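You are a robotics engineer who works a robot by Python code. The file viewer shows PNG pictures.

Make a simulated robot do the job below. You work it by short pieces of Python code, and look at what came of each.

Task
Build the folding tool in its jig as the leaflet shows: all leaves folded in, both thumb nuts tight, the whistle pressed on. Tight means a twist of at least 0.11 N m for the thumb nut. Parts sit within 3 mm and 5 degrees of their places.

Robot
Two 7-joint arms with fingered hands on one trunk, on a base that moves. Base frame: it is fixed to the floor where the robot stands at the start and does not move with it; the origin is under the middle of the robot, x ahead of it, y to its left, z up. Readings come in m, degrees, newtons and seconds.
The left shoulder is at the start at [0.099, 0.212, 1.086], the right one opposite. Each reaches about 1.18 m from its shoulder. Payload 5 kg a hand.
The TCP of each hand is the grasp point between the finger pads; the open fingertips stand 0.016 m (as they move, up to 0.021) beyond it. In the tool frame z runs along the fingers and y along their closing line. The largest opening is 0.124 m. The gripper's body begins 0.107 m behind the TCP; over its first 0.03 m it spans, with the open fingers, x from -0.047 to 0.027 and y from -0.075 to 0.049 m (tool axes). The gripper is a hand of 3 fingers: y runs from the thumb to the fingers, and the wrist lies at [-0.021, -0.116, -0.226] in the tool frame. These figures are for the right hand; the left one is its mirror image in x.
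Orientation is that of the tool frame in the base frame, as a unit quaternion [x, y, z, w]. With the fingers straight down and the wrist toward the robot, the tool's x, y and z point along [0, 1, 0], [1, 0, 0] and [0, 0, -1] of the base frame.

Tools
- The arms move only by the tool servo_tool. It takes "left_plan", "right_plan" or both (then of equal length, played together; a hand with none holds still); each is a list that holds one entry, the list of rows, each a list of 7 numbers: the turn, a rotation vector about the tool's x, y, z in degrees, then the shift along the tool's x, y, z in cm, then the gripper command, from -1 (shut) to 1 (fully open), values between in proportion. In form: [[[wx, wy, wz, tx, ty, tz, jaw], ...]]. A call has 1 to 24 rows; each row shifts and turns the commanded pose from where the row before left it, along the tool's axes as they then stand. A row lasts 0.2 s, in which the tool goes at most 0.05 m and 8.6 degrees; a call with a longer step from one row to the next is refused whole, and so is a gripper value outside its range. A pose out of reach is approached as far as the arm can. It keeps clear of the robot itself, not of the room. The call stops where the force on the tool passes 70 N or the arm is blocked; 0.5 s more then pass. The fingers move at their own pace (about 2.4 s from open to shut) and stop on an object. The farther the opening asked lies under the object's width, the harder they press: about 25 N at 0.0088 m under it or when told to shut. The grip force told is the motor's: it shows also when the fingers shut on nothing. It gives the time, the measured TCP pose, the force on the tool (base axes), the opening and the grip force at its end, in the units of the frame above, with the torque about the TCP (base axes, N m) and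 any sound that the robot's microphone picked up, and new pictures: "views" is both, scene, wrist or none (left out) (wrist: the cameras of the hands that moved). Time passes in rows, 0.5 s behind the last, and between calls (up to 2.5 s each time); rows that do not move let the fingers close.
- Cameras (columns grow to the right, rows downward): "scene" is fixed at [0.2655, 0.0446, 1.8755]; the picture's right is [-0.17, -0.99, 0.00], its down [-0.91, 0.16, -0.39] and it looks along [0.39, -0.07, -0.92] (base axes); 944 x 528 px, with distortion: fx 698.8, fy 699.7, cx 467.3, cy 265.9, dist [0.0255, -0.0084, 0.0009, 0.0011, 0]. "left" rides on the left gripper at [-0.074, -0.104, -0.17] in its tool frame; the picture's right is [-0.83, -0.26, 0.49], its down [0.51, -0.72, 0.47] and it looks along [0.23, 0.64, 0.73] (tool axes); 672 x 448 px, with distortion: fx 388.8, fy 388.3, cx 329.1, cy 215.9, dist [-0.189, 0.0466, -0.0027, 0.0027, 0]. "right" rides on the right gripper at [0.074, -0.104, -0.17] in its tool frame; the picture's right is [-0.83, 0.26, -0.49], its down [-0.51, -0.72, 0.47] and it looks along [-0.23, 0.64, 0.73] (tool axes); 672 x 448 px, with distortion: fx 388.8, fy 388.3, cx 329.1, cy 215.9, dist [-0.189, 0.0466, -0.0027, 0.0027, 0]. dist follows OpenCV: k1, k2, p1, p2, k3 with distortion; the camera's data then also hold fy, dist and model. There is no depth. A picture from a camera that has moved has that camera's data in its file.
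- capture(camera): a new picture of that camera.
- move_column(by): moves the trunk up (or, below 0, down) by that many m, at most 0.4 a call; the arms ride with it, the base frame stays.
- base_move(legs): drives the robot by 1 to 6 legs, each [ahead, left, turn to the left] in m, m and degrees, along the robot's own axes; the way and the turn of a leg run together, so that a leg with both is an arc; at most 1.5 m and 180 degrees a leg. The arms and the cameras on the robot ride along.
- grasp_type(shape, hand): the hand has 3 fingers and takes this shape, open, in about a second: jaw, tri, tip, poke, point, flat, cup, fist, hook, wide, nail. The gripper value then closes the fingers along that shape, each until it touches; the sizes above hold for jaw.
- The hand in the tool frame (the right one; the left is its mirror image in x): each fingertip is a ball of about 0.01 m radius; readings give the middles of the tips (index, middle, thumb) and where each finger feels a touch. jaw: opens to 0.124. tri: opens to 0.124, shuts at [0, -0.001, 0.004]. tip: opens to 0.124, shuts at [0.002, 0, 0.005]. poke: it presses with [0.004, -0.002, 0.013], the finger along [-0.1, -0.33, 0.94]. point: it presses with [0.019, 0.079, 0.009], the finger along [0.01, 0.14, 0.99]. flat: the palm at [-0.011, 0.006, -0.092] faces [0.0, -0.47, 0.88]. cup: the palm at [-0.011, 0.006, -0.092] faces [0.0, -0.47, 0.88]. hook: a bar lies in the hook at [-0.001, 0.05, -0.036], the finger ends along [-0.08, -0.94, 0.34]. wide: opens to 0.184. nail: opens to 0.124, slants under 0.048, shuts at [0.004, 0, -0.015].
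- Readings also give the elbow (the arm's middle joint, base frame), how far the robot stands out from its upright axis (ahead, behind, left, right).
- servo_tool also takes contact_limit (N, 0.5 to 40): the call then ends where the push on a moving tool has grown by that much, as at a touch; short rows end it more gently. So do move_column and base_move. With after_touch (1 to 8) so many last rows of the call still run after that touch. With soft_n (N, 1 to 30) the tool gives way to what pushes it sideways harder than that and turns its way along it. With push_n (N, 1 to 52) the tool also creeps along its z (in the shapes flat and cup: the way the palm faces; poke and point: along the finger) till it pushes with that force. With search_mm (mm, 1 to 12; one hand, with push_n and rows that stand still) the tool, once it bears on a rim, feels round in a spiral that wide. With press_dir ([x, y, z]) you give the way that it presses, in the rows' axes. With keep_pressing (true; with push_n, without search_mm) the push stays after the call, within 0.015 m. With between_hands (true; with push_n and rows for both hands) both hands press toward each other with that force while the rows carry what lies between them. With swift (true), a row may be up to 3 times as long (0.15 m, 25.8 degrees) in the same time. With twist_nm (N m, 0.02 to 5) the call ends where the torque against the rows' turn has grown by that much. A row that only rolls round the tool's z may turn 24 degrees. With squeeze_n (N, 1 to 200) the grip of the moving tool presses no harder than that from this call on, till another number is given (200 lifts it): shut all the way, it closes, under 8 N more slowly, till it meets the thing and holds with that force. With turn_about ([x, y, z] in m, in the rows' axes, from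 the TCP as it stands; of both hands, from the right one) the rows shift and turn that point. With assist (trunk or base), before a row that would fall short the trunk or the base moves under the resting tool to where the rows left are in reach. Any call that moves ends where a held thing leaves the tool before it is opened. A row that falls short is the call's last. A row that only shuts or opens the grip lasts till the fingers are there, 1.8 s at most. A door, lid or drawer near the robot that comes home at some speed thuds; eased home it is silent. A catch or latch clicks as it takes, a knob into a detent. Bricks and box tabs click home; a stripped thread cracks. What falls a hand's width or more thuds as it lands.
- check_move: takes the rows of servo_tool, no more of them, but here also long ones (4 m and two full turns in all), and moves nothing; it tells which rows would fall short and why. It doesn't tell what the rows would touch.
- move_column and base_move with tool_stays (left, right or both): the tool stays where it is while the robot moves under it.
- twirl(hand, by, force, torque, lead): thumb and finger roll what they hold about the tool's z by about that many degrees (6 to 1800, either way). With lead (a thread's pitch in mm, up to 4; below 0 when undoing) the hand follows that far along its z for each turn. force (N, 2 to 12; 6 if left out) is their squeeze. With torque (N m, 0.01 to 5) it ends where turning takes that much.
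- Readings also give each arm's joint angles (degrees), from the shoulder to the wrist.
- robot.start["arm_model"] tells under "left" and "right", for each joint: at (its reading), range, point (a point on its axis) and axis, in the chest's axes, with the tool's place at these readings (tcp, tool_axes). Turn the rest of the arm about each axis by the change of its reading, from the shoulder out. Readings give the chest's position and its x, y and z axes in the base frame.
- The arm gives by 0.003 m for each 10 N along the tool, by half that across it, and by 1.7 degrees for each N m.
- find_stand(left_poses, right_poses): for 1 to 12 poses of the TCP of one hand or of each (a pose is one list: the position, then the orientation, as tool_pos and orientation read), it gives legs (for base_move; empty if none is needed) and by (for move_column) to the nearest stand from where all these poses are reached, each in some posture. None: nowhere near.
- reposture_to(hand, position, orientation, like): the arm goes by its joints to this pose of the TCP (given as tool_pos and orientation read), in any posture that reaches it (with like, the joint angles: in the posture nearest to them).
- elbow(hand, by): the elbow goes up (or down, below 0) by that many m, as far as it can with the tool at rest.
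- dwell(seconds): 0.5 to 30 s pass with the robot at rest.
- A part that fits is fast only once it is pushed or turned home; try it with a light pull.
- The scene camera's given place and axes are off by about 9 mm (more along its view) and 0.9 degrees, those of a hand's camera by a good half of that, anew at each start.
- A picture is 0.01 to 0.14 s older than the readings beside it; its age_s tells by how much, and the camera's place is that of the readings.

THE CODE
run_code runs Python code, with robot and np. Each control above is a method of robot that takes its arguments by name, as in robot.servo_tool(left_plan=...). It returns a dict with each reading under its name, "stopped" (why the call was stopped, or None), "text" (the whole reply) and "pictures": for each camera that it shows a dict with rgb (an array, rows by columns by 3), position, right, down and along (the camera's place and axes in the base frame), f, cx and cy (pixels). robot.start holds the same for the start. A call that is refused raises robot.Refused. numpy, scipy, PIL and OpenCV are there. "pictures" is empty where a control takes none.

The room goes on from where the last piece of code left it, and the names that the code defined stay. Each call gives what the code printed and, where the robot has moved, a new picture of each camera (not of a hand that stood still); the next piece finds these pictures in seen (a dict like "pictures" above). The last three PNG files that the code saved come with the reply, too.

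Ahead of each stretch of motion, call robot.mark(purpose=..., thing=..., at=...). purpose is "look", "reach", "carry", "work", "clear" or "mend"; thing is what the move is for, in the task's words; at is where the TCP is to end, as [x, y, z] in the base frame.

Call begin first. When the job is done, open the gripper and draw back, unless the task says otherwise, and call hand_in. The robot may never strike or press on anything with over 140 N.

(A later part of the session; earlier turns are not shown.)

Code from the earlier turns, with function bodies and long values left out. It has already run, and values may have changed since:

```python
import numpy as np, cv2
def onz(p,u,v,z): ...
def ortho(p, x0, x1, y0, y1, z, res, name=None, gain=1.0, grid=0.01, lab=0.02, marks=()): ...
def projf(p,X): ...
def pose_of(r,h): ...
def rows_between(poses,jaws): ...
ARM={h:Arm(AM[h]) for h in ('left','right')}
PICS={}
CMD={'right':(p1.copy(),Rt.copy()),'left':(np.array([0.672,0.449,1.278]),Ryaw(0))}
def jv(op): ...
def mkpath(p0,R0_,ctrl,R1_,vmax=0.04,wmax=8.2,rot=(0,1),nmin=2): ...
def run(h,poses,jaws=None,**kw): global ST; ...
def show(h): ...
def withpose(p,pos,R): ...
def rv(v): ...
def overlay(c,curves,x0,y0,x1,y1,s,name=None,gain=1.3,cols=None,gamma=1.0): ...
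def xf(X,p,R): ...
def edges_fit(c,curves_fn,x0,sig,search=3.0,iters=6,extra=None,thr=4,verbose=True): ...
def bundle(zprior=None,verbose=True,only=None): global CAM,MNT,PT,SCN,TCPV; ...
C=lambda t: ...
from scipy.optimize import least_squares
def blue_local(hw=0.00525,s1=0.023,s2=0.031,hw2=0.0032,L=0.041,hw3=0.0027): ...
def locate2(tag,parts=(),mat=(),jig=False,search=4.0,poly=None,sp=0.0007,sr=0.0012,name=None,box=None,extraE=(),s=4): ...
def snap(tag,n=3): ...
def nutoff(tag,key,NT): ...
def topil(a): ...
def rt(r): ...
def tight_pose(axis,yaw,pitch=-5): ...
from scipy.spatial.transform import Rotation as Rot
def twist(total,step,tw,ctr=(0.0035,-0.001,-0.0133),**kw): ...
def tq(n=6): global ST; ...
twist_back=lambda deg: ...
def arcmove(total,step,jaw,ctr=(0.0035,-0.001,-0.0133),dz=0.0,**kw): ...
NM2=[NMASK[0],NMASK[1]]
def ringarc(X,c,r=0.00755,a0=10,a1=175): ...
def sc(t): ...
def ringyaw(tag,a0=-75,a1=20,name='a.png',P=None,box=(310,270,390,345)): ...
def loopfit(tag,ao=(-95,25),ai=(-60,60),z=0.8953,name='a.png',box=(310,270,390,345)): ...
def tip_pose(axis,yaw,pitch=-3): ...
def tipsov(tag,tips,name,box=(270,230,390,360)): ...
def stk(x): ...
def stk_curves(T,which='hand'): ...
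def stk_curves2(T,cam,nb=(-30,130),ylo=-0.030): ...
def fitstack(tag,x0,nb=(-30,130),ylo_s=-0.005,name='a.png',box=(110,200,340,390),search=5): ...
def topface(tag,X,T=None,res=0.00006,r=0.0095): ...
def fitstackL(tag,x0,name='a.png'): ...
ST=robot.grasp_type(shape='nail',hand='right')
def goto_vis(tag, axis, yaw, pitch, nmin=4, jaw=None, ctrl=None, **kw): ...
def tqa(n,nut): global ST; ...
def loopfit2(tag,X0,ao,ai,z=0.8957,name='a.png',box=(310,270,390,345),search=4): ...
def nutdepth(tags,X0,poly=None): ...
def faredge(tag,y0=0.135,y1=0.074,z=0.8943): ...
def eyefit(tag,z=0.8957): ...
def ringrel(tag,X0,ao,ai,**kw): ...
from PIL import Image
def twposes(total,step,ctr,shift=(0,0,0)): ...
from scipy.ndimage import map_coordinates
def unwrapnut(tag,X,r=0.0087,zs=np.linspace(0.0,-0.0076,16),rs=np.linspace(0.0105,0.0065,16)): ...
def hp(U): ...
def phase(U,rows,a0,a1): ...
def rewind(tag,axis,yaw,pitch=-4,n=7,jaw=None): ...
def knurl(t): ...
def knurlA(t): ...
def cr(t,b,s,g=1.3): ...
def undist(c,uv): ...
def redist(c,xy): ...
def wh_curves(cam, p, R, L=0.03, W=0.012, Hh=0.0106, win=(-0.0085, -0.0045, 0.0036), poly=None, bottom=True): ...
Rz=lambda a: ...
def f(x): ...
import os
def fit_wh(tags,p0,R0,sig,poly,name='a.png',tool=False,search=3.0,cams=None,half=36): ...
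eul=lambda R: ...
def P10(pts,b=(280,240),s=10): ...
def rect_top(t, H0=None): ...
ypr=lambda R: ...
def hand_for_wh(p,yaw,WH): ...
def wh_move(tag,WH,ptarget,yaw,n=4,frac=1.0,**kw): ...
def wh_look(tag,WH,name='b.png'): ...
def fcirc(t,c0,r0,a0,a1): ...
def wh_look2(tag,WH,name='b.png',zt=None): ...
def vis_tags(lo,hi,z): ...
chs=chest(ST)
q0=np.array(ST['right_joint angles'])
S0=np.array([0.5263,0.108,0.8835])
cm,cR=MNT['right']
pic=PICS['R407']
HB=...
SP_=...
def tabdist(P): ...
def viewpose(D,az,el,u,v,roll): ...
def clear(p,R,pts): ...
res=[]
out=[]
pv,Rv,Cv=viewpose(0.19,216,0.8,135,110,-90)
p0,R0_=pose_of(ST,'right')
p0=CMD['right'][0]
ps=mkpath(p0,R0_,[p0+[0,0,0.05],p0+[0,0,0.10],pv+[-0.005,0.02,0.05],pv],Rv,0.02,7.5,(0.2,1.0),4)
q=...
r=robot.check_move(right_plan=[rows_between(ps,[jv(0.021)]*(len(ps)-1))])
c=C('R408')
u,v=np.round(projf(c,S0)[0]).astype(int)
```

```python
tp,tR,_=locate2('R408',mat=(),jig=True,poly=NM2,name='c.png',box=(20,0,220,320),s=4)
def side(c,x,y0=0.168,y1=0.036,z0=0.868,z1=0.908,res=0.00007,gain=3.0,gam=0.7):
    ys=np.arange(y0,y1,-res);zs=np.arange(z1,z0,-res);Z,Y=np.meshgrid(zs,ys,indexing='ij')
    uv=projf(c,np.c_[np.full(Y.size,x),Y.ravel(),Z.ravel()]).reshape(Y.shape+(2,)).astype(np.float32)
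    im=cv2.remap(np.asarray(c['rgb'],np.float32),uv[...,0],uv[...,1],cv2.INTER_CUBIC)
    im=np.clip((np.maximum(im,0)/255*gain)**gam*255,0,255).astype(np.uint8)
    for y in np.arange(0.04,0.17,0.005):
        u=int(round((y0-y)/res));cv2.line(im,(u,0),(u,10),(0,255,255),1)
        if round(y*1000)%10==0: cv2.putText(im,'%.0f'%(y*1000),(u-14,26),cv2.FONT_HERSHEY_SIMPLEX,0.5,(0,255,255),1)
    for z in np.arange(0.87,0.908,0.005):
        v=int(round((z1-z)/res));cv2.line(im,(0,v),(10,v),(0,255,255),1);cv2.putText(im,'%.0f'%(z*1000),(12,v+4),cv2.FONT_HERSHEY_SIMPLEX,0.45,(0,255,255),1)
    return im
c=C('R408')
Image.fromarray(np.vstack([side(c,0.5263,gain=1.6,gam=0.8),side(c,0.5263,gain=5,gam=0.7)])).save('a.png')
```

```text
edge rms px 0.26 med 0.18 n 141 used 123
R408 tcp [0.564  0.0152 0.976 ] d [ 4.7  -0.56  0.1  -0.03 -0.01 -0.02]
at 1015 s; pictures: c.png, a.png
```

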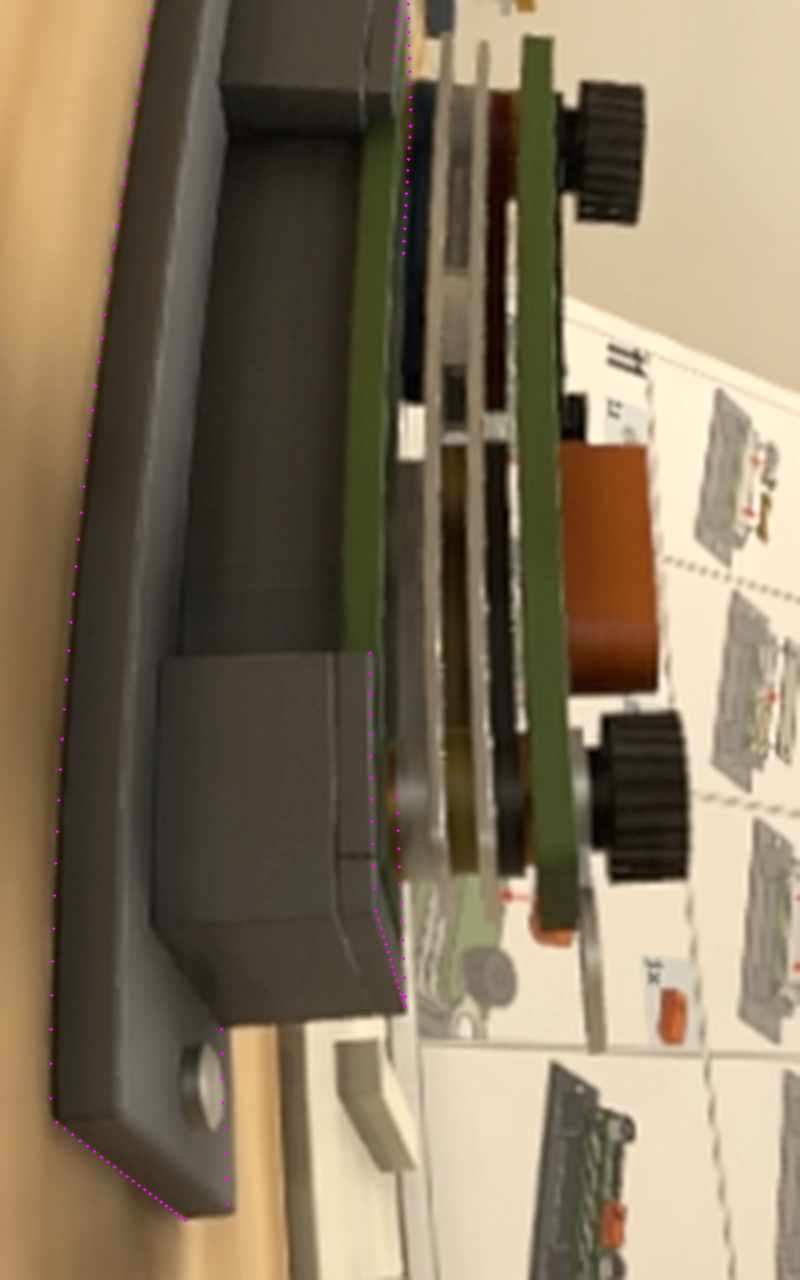

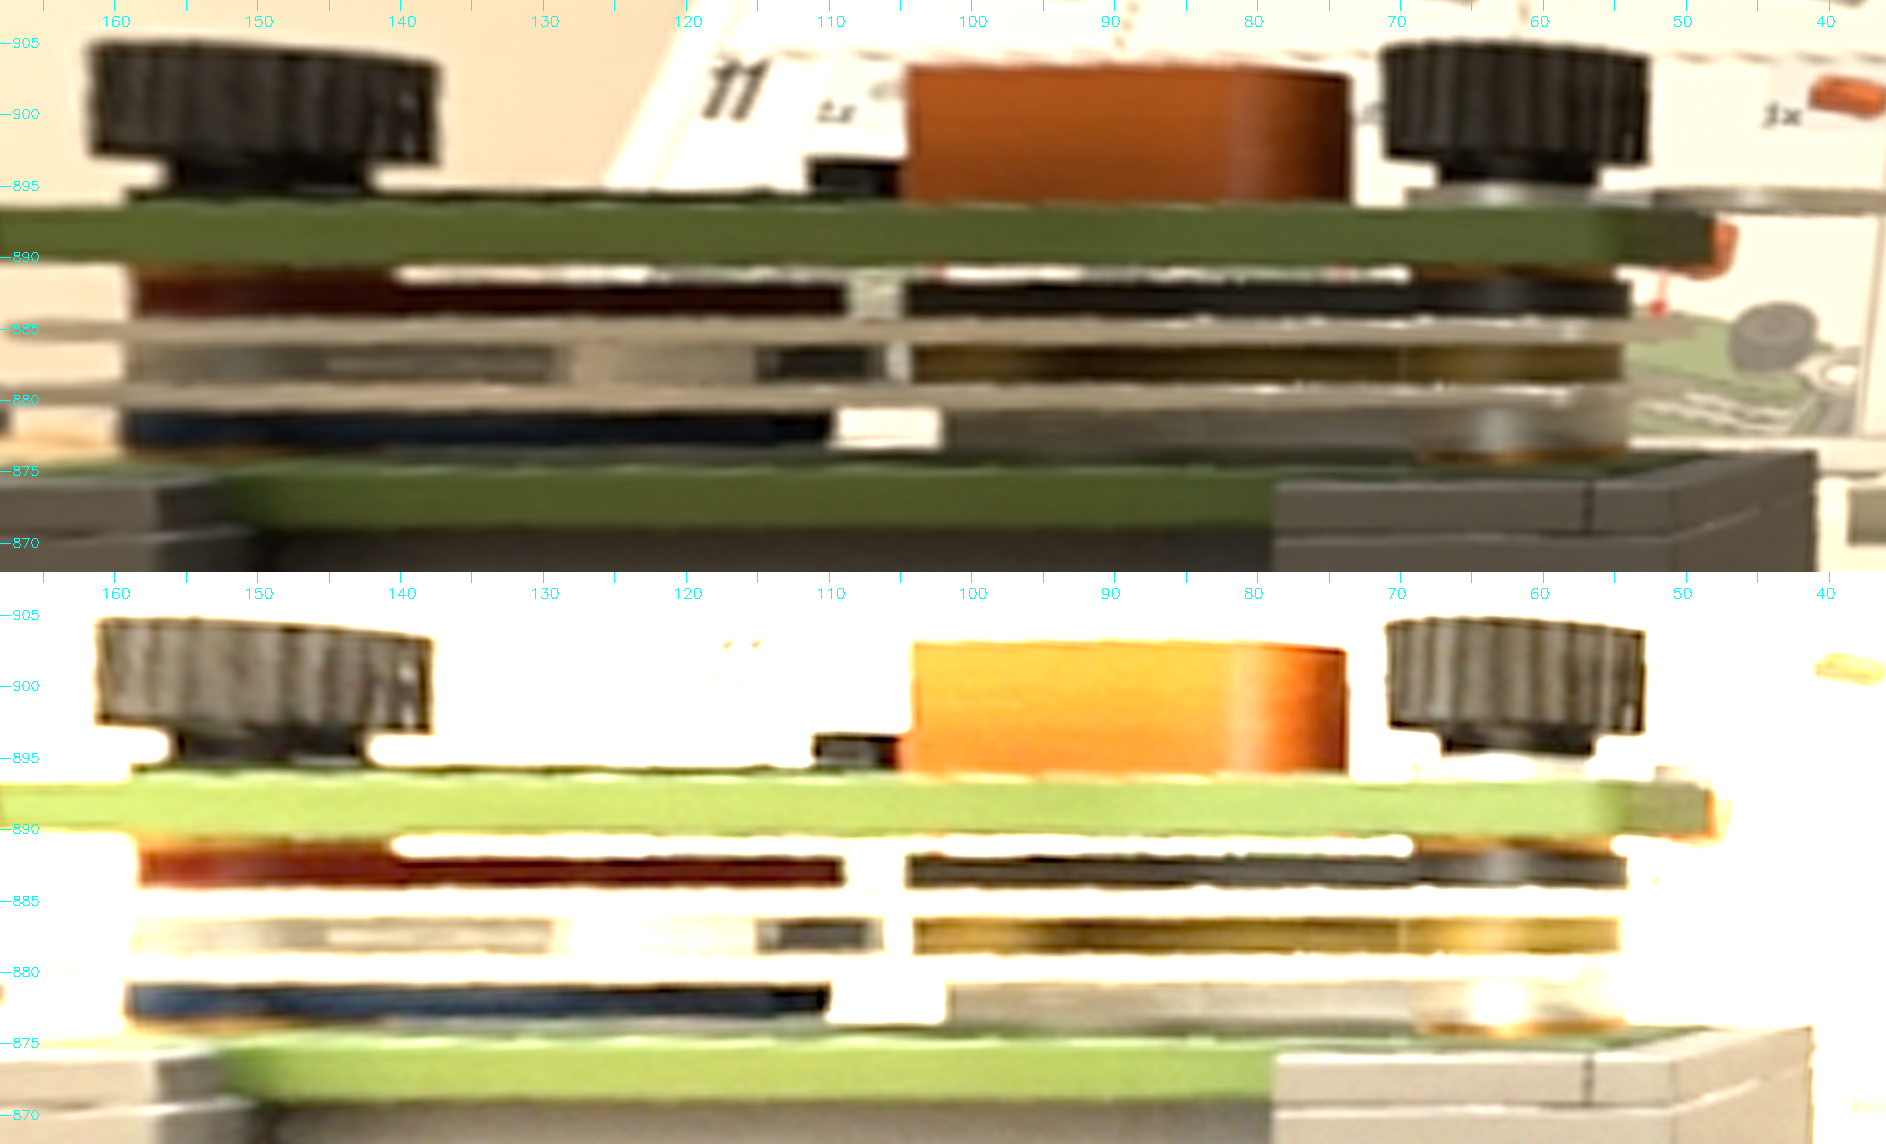

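```python
CAM.pop('R408',None);TCPV.pop('R408',None)
def oview(t,z,x0=0.514,x1=0.539,y0=0.052,y1=0.165,res=0.00006,gain=1.4):
    im=ortho(C(t),x0,x1,y0,y1,z,res,gain=gain).copy()
    for y in np.arange(0.055,0.165,0.005):
        u=int(round((y1-y)/res));cv2.line(im,(u,0),(u,8),(0,255,255),1)
        if round(y*1000)%10==0: cv2.putText(im,'%.0f'%(y*1000),(u-14,22),cv2.FONT_HERSHEY_SIMPLEX,0.45,(0,255,255),1)
    cv2.putText(im,t,(2,im.shape[0]-6),cv2.FONT_HERSHEY_SIMPLEX,0.6,(0,255,255),1);return im
Image.fromarray(np.vstack([oview('R112',0.8797),oview('R102',0.8797),oview('R160',0.8845),oview('R236',0.8883)])).save('a.png')
print([t for t in PICS if t.startswith('R') and t[1:].isdigit() and 128<=int(t[1:])<=176 and t not in CAM])
# the wrench on its rib
L=[]
for t in PICS:
    if t.startswith('S') or not t[1:].isdigit() or int(t[1:])>147: continue
    c=C(t);d=np.array([0.675,0.3675,0.8665])-c['position']
    if d@np.array(c['along'])<0.05 or np.linalg.norm(d)>0.3: continue
    u,v=projf(c,[0.675,0.3675,0.8665])[0]
    if 30<u<640 and 30<v<420: L.append((t,round(float(np.linalg.norm(d)),2),int(u),int(v)))
print(L)
```

```text
['R129', 'R135', 'R159']
[('R11', 0.29, 43, 133), ('R62', 0.27, 343, 231), ('R63', 0.26, 356, 221), ('R64', 0.26, 357, 221), ('R65', 0.26, 361, 216), ('R66', 0.26, 360, 219), ('R67', 0.29, 342, 217), ('R72', 0.29, 460, 205), ('R73', 0.29, 460, 205), ('R74', 0.29, 451, 213), ('R142', 0.21, 329, 309), ('R143', 0.2, 335, 296), ('R144', 0.2, 338, 296), ('R145', 0.21, 331, 300)]
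at 1015 s; pictures: a.png
```

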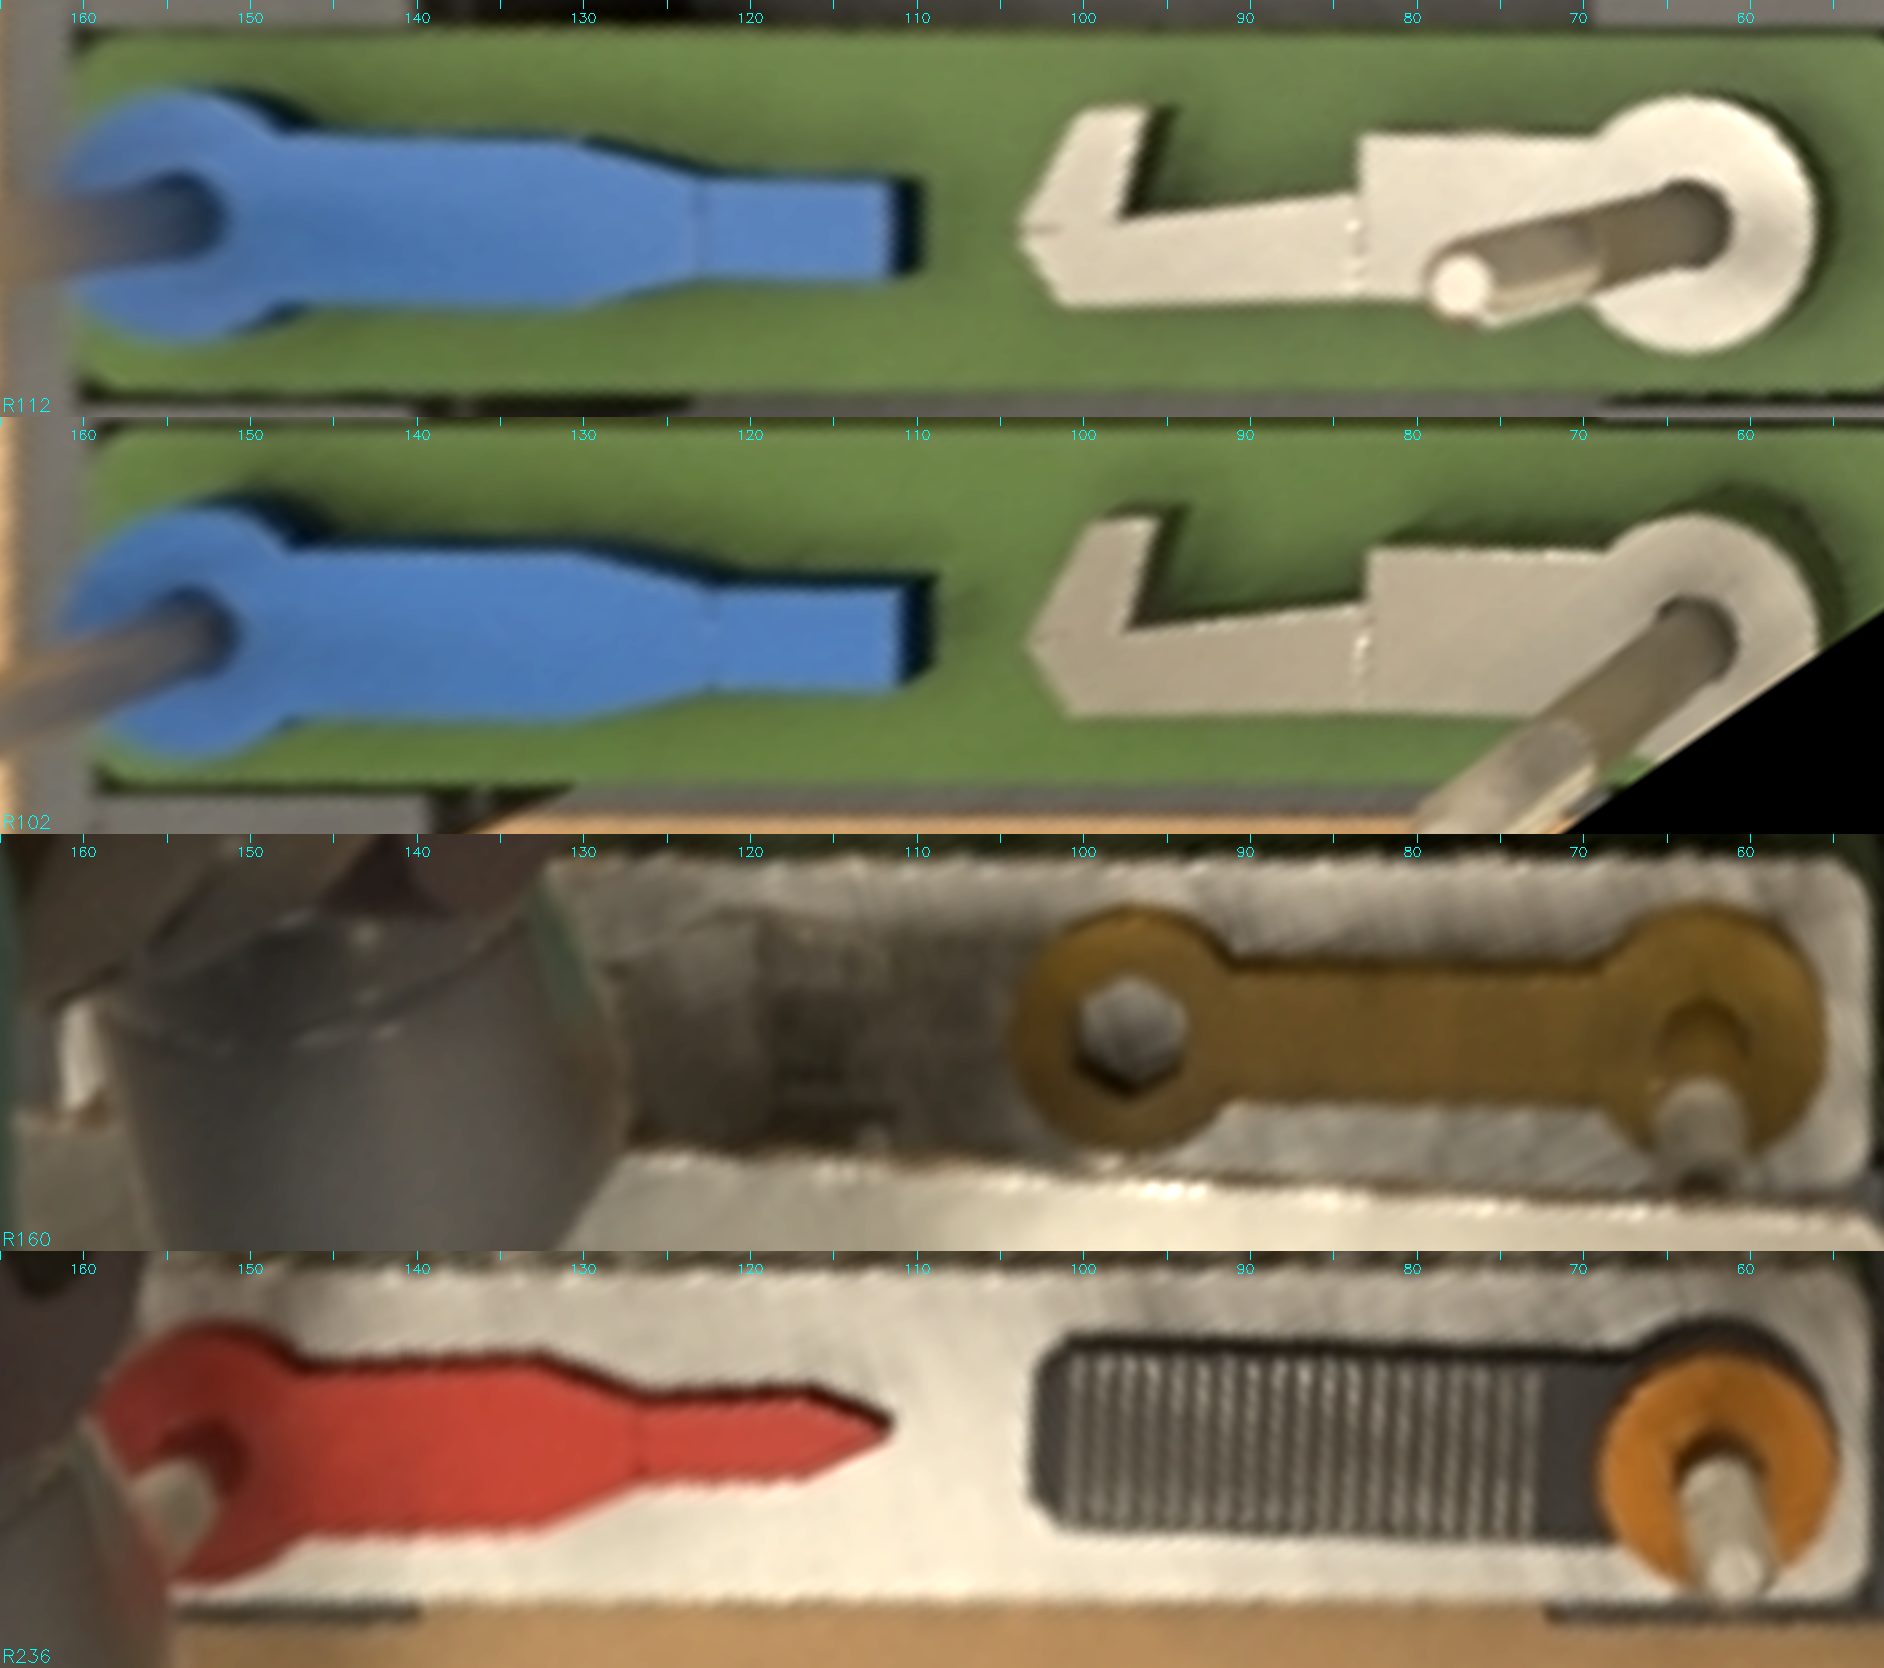

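```python
ims=[]
for t in ['R63','R142','R11']:
    ortho(C(t),0.645,0.708,0.352,0.383,0.8665,0.00006,name='o.png',gain=1.3,grid=0.005,lab=0.01);ims.append(np.array(Image.open('o.png').convert('RGB')))
os.remove('o.png')
Image.fromarray(np.hstack(ims)).save('b.png')
c=C('R408')
Image.fromarray(np.vstack([side(c,0.5263,gain=1.6,gam=0.8),side(c,0.5263,y0=0.135,y1=0.135-0.132/3,z0=0.874,z1=0.892,res=0.00007/3,gain=1.6,gam=0.8)[:,:1886]])).save('a.png')
print(c['position'])
```

```text
[ 0.3721 -0.0027  0.8868]
at 1015 s; pictures: b.png, a.png
```

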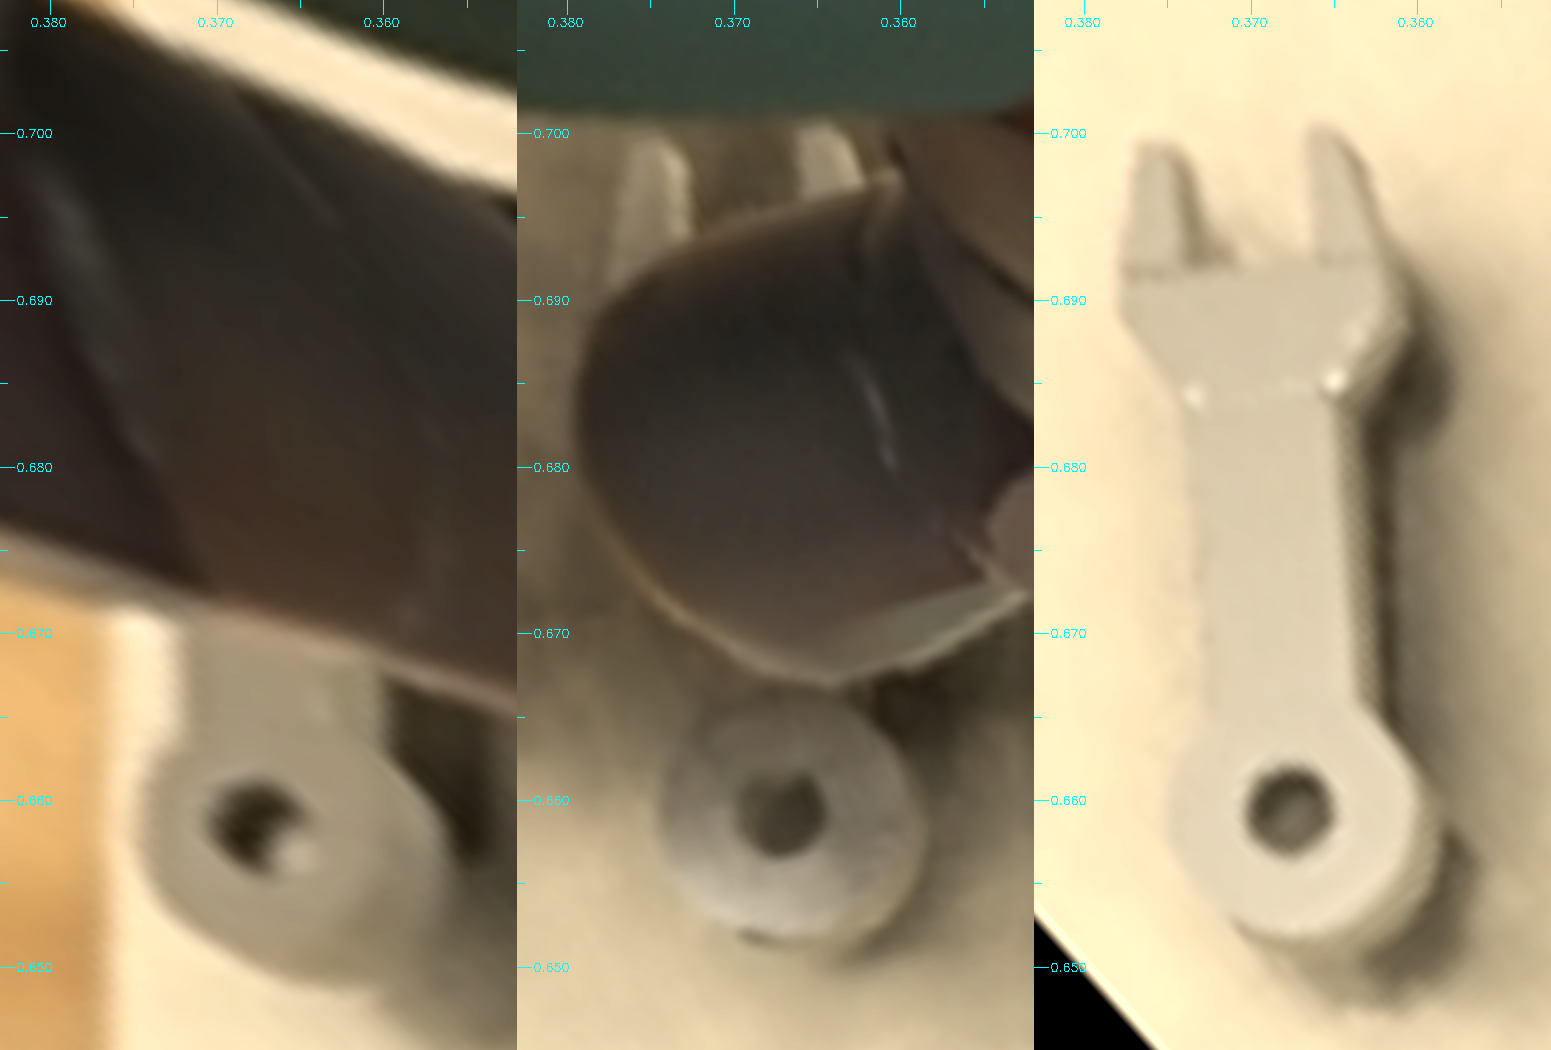

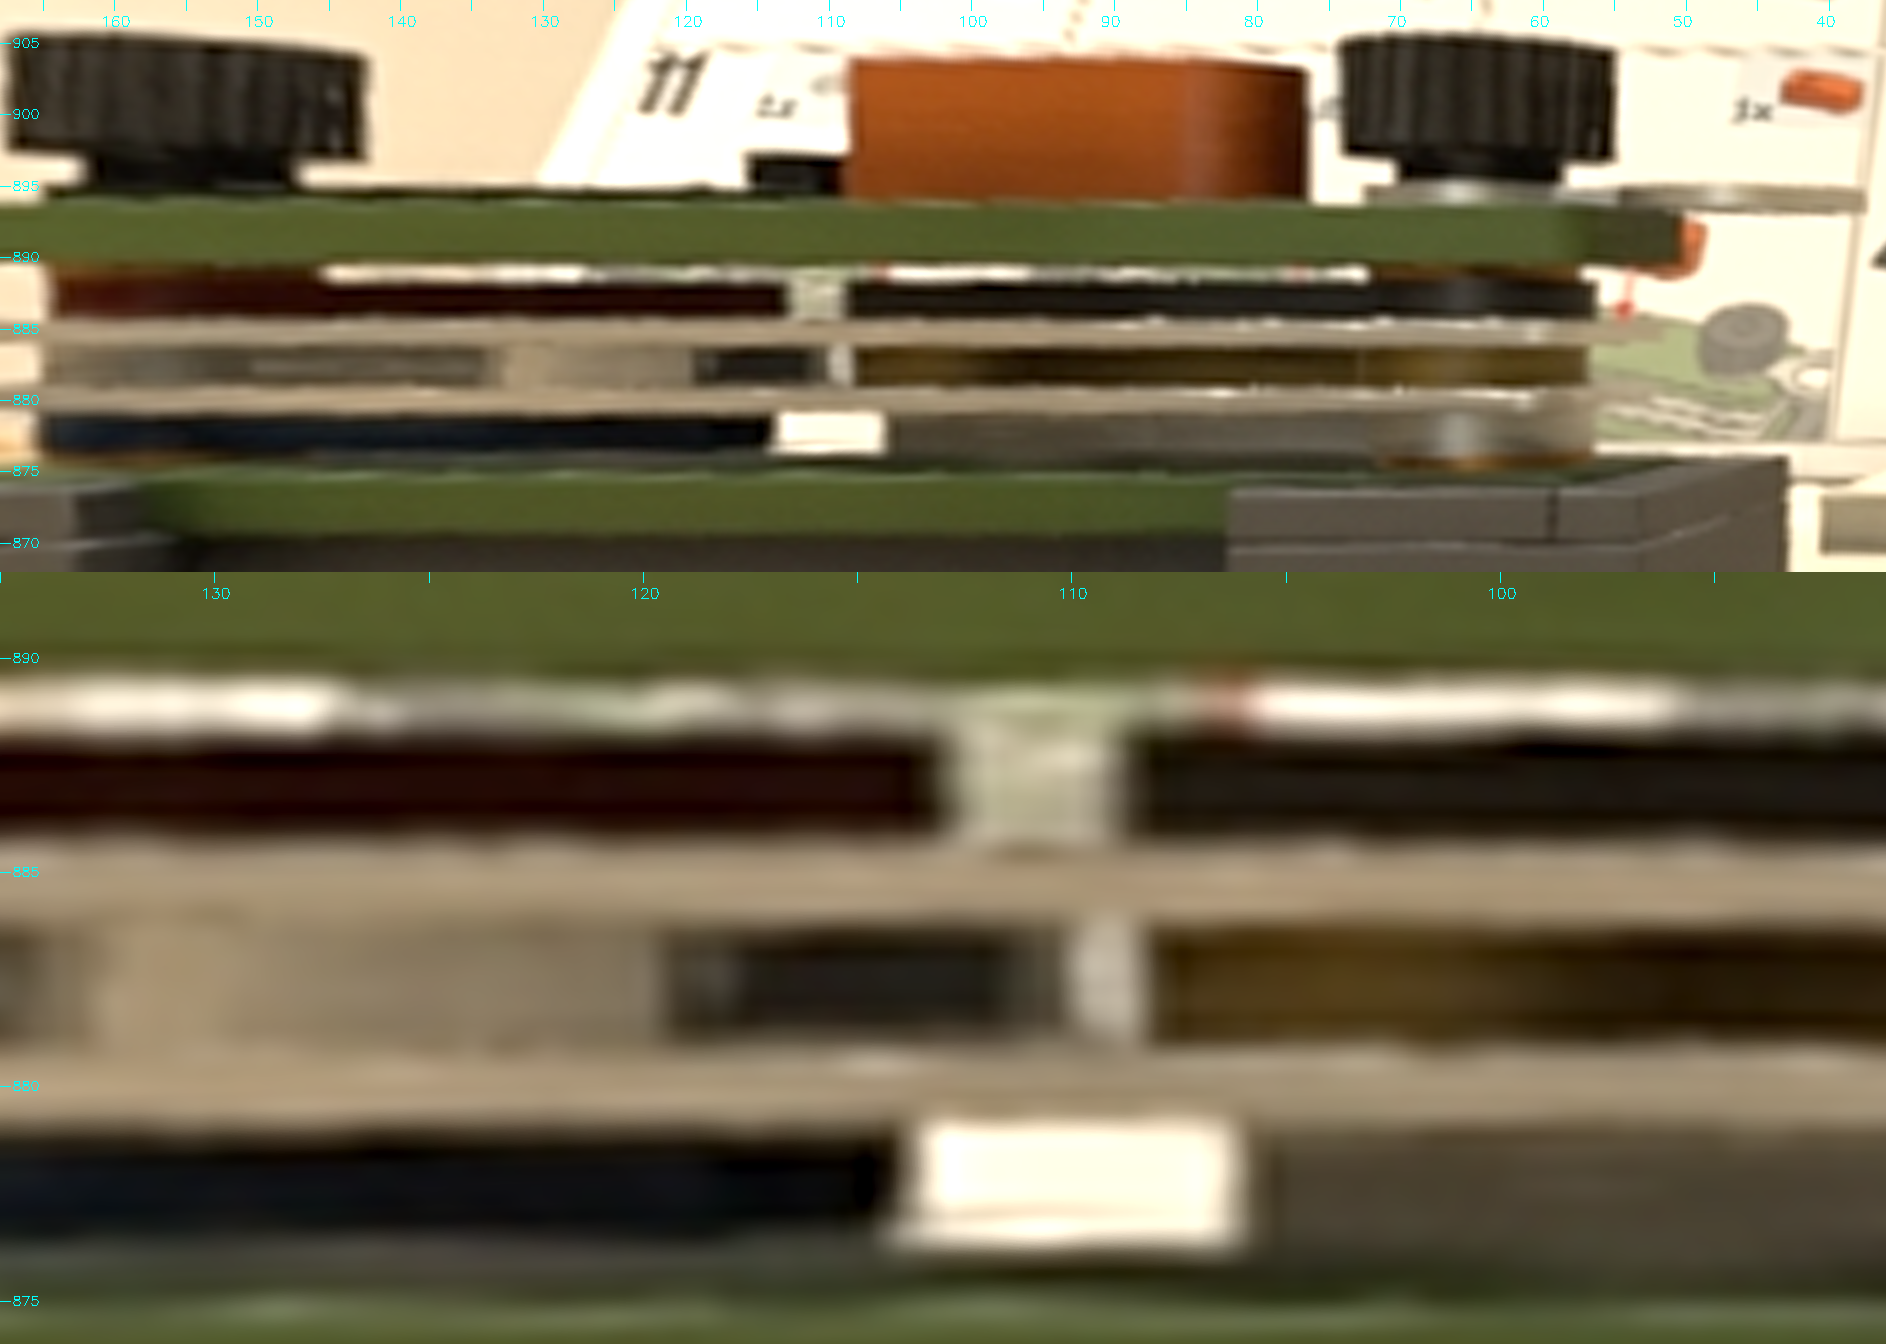

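```python
c=C('R408');G=np.asarray(c['rgb'],np.float32).mean(2);C2=np.array(c['position'][:2])
def edge_y(yg,z,dz=0.0005,w=0.0012):
    ys=np.arange(yg+w+0.0005,yg-w-0.0005,-0.00002);pr=0
    for zz in np.linspace(z-dz,z+dz,5):
        uv=projf(c,np.c_[np.full(len(ys),0.5263),ys,np.full(len(ys),zz)]);pr=pr+map_coordinates(G,[uv[:,1],uv[:,0]],order=3)
    d=np.abs(np.gradient(pr));d[:25]=0;d[-25:]=0;wt=np.clip(d-0.6*d.max(),0,None);return (wt*ys).sum()/wt.sum()
M={'naL':(0.1677,0.900),'naR':(0.1423,0.900),'nbL':(0.074,0.901),'nbR':(0.055,0.901),'whL':(0.1087,0.901),'whR':(0.0765,0.901),
'red_h':(0.1645,0.887),'wrench_h':(0.1652,0.8825),'blue_h':(0.1653,0.8778),'file_h':(0.0562,0.887),'yellow_h':(0.0568,0.8825),'opener_h':(0.0564,0.8778),
'red_t':(0.1129,0.887),'wrench_t':(0.1101,0.8825),'blue_t':(0.1138,0.8778),'file_t':(0.1088,0.887),'yellow_t':(0.1082,0.8825),'opener_t':(0.106,0.8778)}
EY={k:edge_y(*v,w=0.0008 if k in('wrench_t','yellow_t') else 0.0012) for k,v in M.items()};print({k:round(v*1000,2) for k,v in EY.items()})
BR={k:np.arctan2(v-C2[1],0.5263-C2[0]) for k,v in EY.items()}
PA=np.array([0.5266,0.1529]);PB=np.array([0.5262,0.0629]);yawS=np.arctan2(*(PA-PB)[::-1])
def bear(P,Cc): d=np.atleast_2d(P)-Cc;return np.arctan2(d[:,1],d[:,0])
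def circ(P,r): a=np.linspace(0,2*np.pi,720);return np.array(P)+r*np.c_[np.cos(a),np.sin(a)]
def loc(P,ang,pts): pts=np.array(pts,float)*1e-3;ca,sa=np.cos(ang),np.sin(ang);return P+np.c_[pts[:,0]*ca-pts[:,1]*sa,pts[:,0]*sa+pts[:,1]*ca]
WHO=np.vstack([[[-14.1,6],[-14.1,-6]],circ((8.1,0),6)]);PS=PA+(PB-PA)*0.7
def res(x):
    Cc=C2+x[:2];h=x[2];b=x[3];r=[]
    for k,P in(('na',circ(PA,0.0087)),('nb',circ(PB,0.0087)),('wh',loc(PS,yawS+np.pi-0.008,WHO))):
        a=bear(P,Cc);s=0.0005 if k!='wh' else 0.001;r+=[(a.max()-b-BR[k+'L']-h)/s,(a.min()+b-BR[k+'R']-h)/s]
    return np.r_[r,x[0]/0.001,x[1]/0.001,h/0.002,b/0.001]
s=least_squares(res,np.zeros(4),x_scale=[1e-3]*4);print(s.x*1000,s.fun.round(1));Cc=C2+s.x[:2];h=s.x[2];b=s.x[3]
OUT={'red':(PA,[[41.3,0]]),'wrench':(PA,[[40.8,6],[40.8,-6]]),'blue':(PA,[[42,3],[42,-3]]),'file':(PB,[[40.8,4],[39.3,5.5],[40.8,-4],[39.3,-5.5]]),'yellow':(PB,circ((34,0),7.45)),'opener':(PB,[[40.1,0],[37.2,5],[36.5,-7]])}
for k,(P,o) in OUT.items():
    Ls=P is PA;a0=yawS+(np.pi if Ls else 0)
    a=bear(circ(P,0.0075),Cc);ah=a.max()-b if Ls else a.min()+b;dh=(BR[k+'_h']+h-ah)*np.linalg.norm(P-Cc)
    n=np.array([-np.sin(ah),np.cos(ah)]);Ph=P+dh*n;o_=[]
    for P_ in (P,Ph):
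        angs=np.radians(np.arange(-15,15,0.05));v=[(bear(loc(P_,a0+g,o),Cc).min()+b if Ls else bear(loc(P_,a0+g,o),Cc).max()-b) for g in angs]
        o_.append(round(float(np.degrees(angs[np.argmin(np.abs(np.array(v)-BR[k+'_t']-h))])),1))
    print(k,'hub play mm %.2f'%(dh*1000),'angle vs scale (hub on post / hub as seen)',o_)
```

```text
{'naL': np.float64(167.75), 'naR': np.float64(142.42), 'nbL': np.float64(74.27), 'nbR': np.float64(54.79), 'whL': np.float64(108.75), 'whR': np.float64(76.35), 'red_h': np.float64(164.69), 'wrench_h': np.float64(165.22), 'blue_h': np.float64(165.69), 'file_h': np.float64(56.13), 'yellow_h': np.float64(56.87), 'opener_h': np.float64(56.38), 'red_t': np.float64(112.74), 'wrench_t': np.float64(110.01), 'blue_t': np.float64(113.53), 'file_t': np.float64(109.0), 'yellow_t': np.float64(108.35), 'opener_t': np.float64(106.21)}
[ 0.5758 -0.7296 -1.737  -0.4187] [-0.9 -0.5 -1.9  0.5  5.1  0.2  0.6 -0.7 -0.9 -0.4]
red hub play mm -0.68 angle vs scale (hub on post / hub as seen) [0.5, -1.1]
wrench hub play mm -0.34 angle vs scale (hub on post / hub as seen) [-2.1, -3.0]
blue hub play mm -0.03 angle vs scale (hub on post / hub as seen) [-6.4, -6.5]
file hub play mm 0.03 angle vs scale (hub on post / hub as seen) [1.9, 1.8]
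yellow hub play mm 0.74 angle vs scale (hub on post / hub as seen) [1.6, -0.4]
opener hub play mm 0.27 angle vs scale (hub on post / hub as seen) [2.8, 1.9]
at 1015 s; pictures: none, as the robot has not moved
```

```python
L=[]
for t in PICS:
    if t.startswith('S') or not t[1:].isdigit() or int(t[1:])>75: continue
    c=C(t);X=np.array([0.668,0.294,0.8665]);d=X-c['position']
    if d@np.array(c['along'])<0.05 or np.linalg.norm(d)>0.34: continue
    u,v=projf(c,X)[0]
    if 30<u<640 and 30<v<420: L.append((t,round(float(np.linalg.norm(d)),2),int(u),int(v),int(np.degrees(np.arctan2(-d[1],-d[0]))%360),int(np.degrees(np.arcsin(-d[2]/np.linalg.norm(d))))))
print(L)
ims=[]
for t,*_ in L:
    im=ortho(C(t),0.635,0.70,0.279,0.309,0.8665,0.00015,gain=1.5).copy();cv2.putText(im,t,(2,14),cv2.FONT_HERSHEY_SIMPLEX,0.5,(0,255,255),1);ims.append(im)
while len(ims)%9: ims.append(np.zeros_like(ims[0]))
Image.fromarray(np.vstack([np.hstack(ims[i:i+9]) for i in range(0,len(ims),9)])).save('a.png')
```

```text
[('R4', 0.28, 330, 177, 255, 42), ('R5', 0.3, 320, 182, 256, 44), ('R6', 0.29, 333, 162, 256, 40), ('R7', 0.28, 340, 156, 256, 39), ('R8', 0.3, 323, 174, 256, 42), ('R9', 0.29, 134, 232, 229, 49), ('R10', 0.27, 136, 213, 227, 47), ('R11', 0.26, 133, 200, 202, 59), ('R62', 0.22, 310, 316, 221, 42), ('R63', 0.21, 326, 306, 222, 39), ('R64', 0.21, 326, 307, 222, 39), ('R65', 0.21, 327, 305, 235, 52), ('R66', 0.21, 326, 309, 234, 53), ('R67', 0.24, 309, 295, 239, 53), ('R68', 0.26, 366, 208, 245, 41), ('R69', 0.25, 369, 208, 245, 41), ('R70', 0.33, 462, 180, 239, 28), ('R71', 0.25, 411, 295, 235, 45), ('R72', 0.23, 434, 278, 236, 41), ('R73', 0.23, 434, 278, 236, 41), ('R74', 0.24, 424, 286, 236, 43), ('309', 0.32, 206, 62, 196, 38)]
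at 1015 s; pictures: a.png
```

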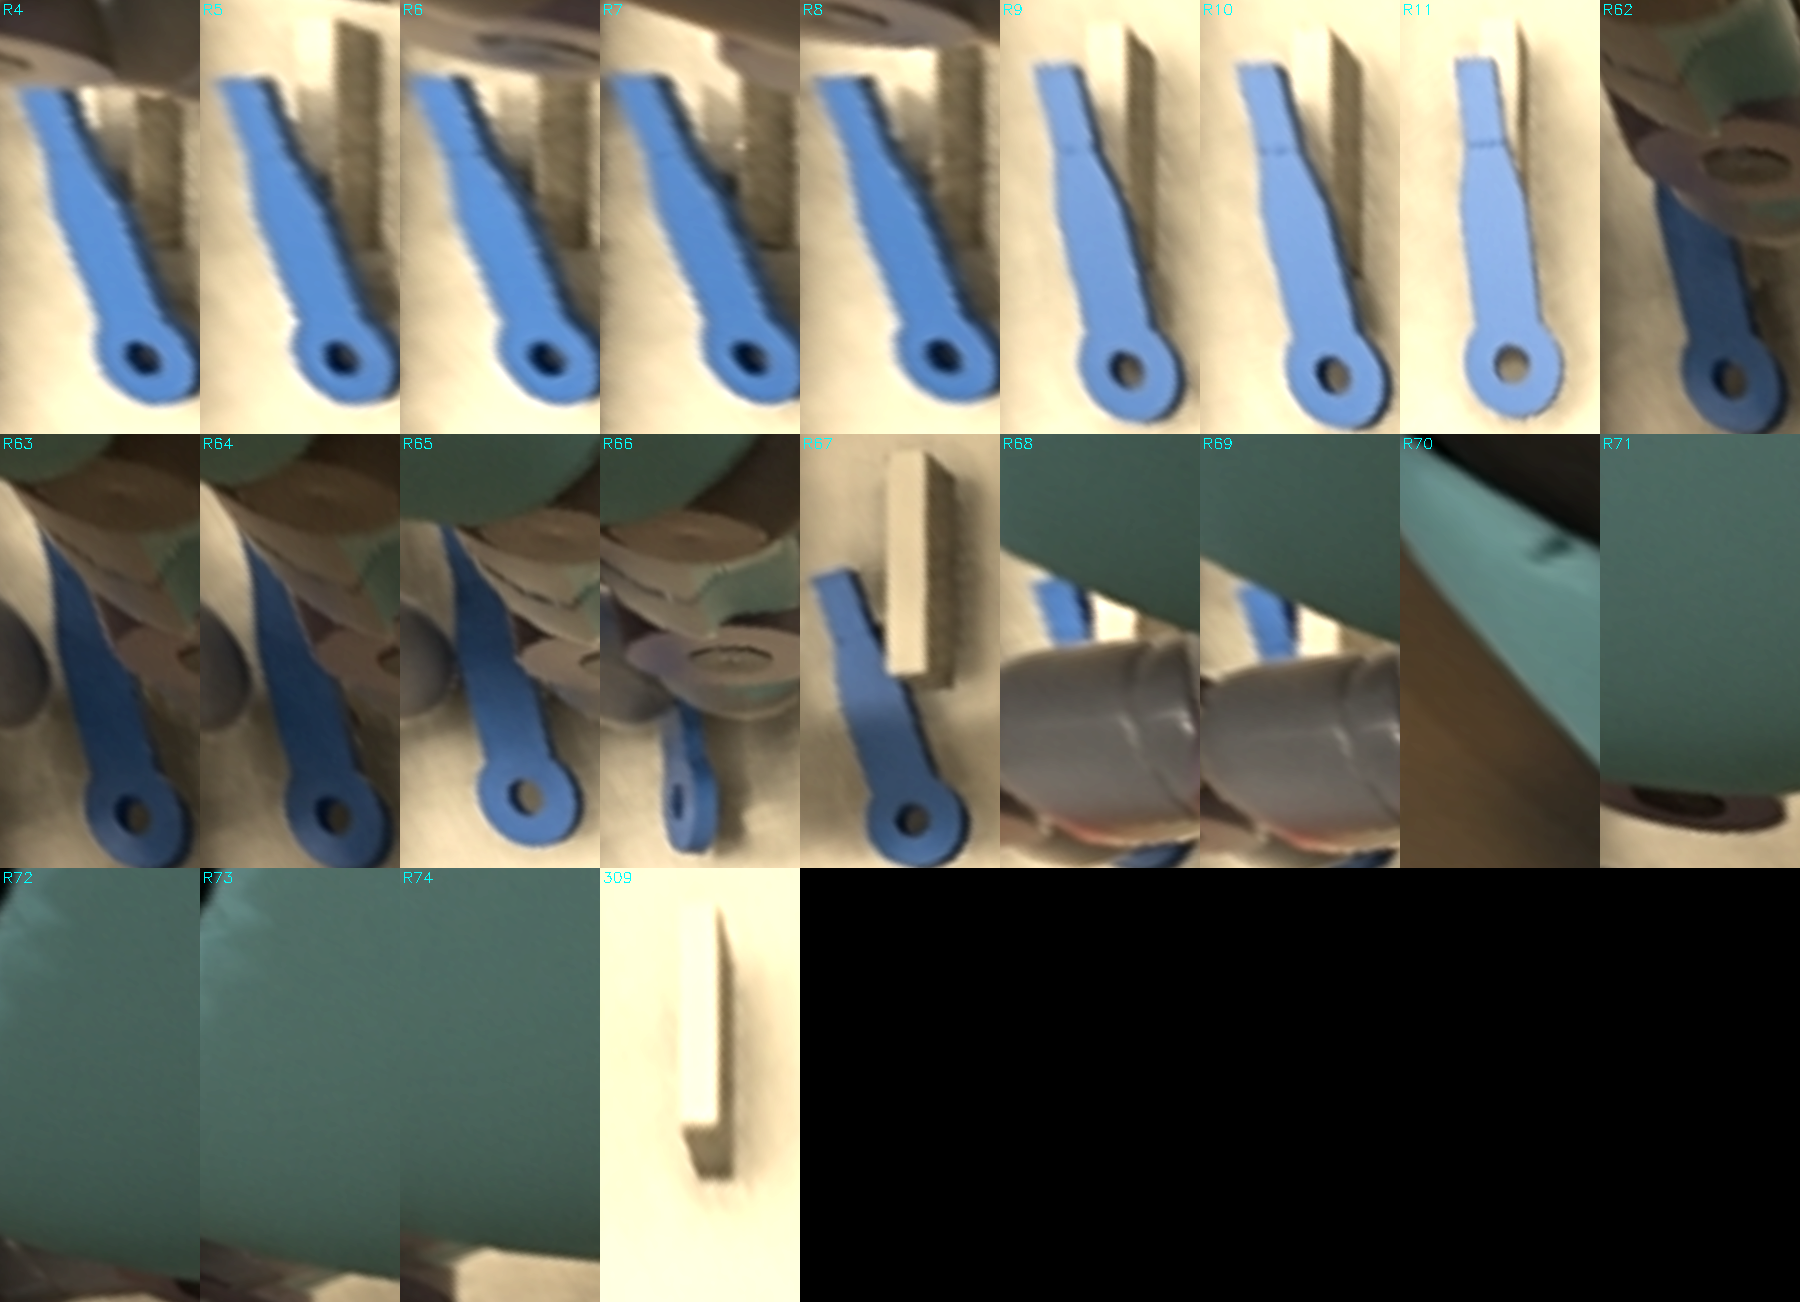

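```python
ims=[ortho(C('R67'),0.618,0.678,0.288,0.318,0.8577,0.00005,gain=1.5)]
im=ims[0].copy()
b_=im.astype(float);msk=(b_[...,2]-b_[...,0]);
Image.fromarray(im).save('b.png')
def blue_fit(tags,p0,R0,sigp,name):
    cams=[C(t) for t in tags];n=len(tags)
    def f(x):
        R=R0@rv(x[3:6]);cv=blue_local(hw=0.005+x[6],L=0.041+x[7],hw3=0.003+x[8],hw2=0.003+x[8])
        return [[xf(X,p0+x[:3]+x[9+3*i:12+3*i],R) for X in cv] for i in range(n)]
    x=edges_fit(cams,f,np.zeros(9+3*n),list(sigp)+[0.001,0.002,0.001]+[0.0004]*(3*n),search=3.0,iters=8)
    print(tags,(p0+x[:3]).round(4),eul(R0@rv(x[3:6])),'hw %.2f L %.2f tip hw %.2f'%(5+x[6]*1000,41+x[7]*1000,3+x[8]*1000))
    ims=[]
    for c,cv in zip(cams,f(x)):
        u,v=np.round(projf(c,p0+R0@[0.017,0,0])[0]).astype(int);u=int(np.clip(u,56,615));v=int(np.clip(v,56,391));ims.append(overlay(c,cv,u-55,v-55,u+55,v+55,5,gain=1.5,cols=[(255,255,0)]*12))
    Image.fromarray(np.hstack(ims[:3])).save(name);return x
X1=onz(C('R67'),*projf(C('R67'),[0.70-(820-434)*0.00015,0.309-(913-800)*0.00015,0.8665])[0],0.8577);X2=onz(C('R67'),*projf(C('R67'),[0.70-(573-434)*0.00015,0.309-(833-800)*0.00015,0.8665])[0],0.8577)
print(X1,X2,np.linalg.norm(X2-X1))
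x=blue_fit(['R67'],X1,Rz(np.arctan2(*(X2-X1)[1::-1])),[0.002,0.002,0.0002,0.003,0.003,0.05],'a.png')
R0b=Rot.from_euler('ZYX',[-91,1.3,0],degrees=True).as_matrix()
x=blue_fit(['R84','R102','R112'],np.array([0.5266,0.153,0.8799]),R0b,[0.001,0.001,0.0004,0.01,0.01,0.03],'c.png')
```

```text
[0.6442 0.2975 0.8577] [0.6829 0.3101 0.8577] 0.04068026392927399
edge rms px 0.20 med 0.12 n 88 used 76
['R67'] [0.6442 0.2976 0.8577] [18.8  0.  -0. ] hw 4.89 L 40.98 tip hw 2.84
edge rms px 0.17 med 0.12 n 264 used 251
['R84', 'R102', 'R112'] [0.5263 0.1534 0.8798] [-91.3   1.1  -0.5] hw 4.99 L 41.81 tip hw 2.96
at 1015 s; pictures: b.png, a.png, c.png
```

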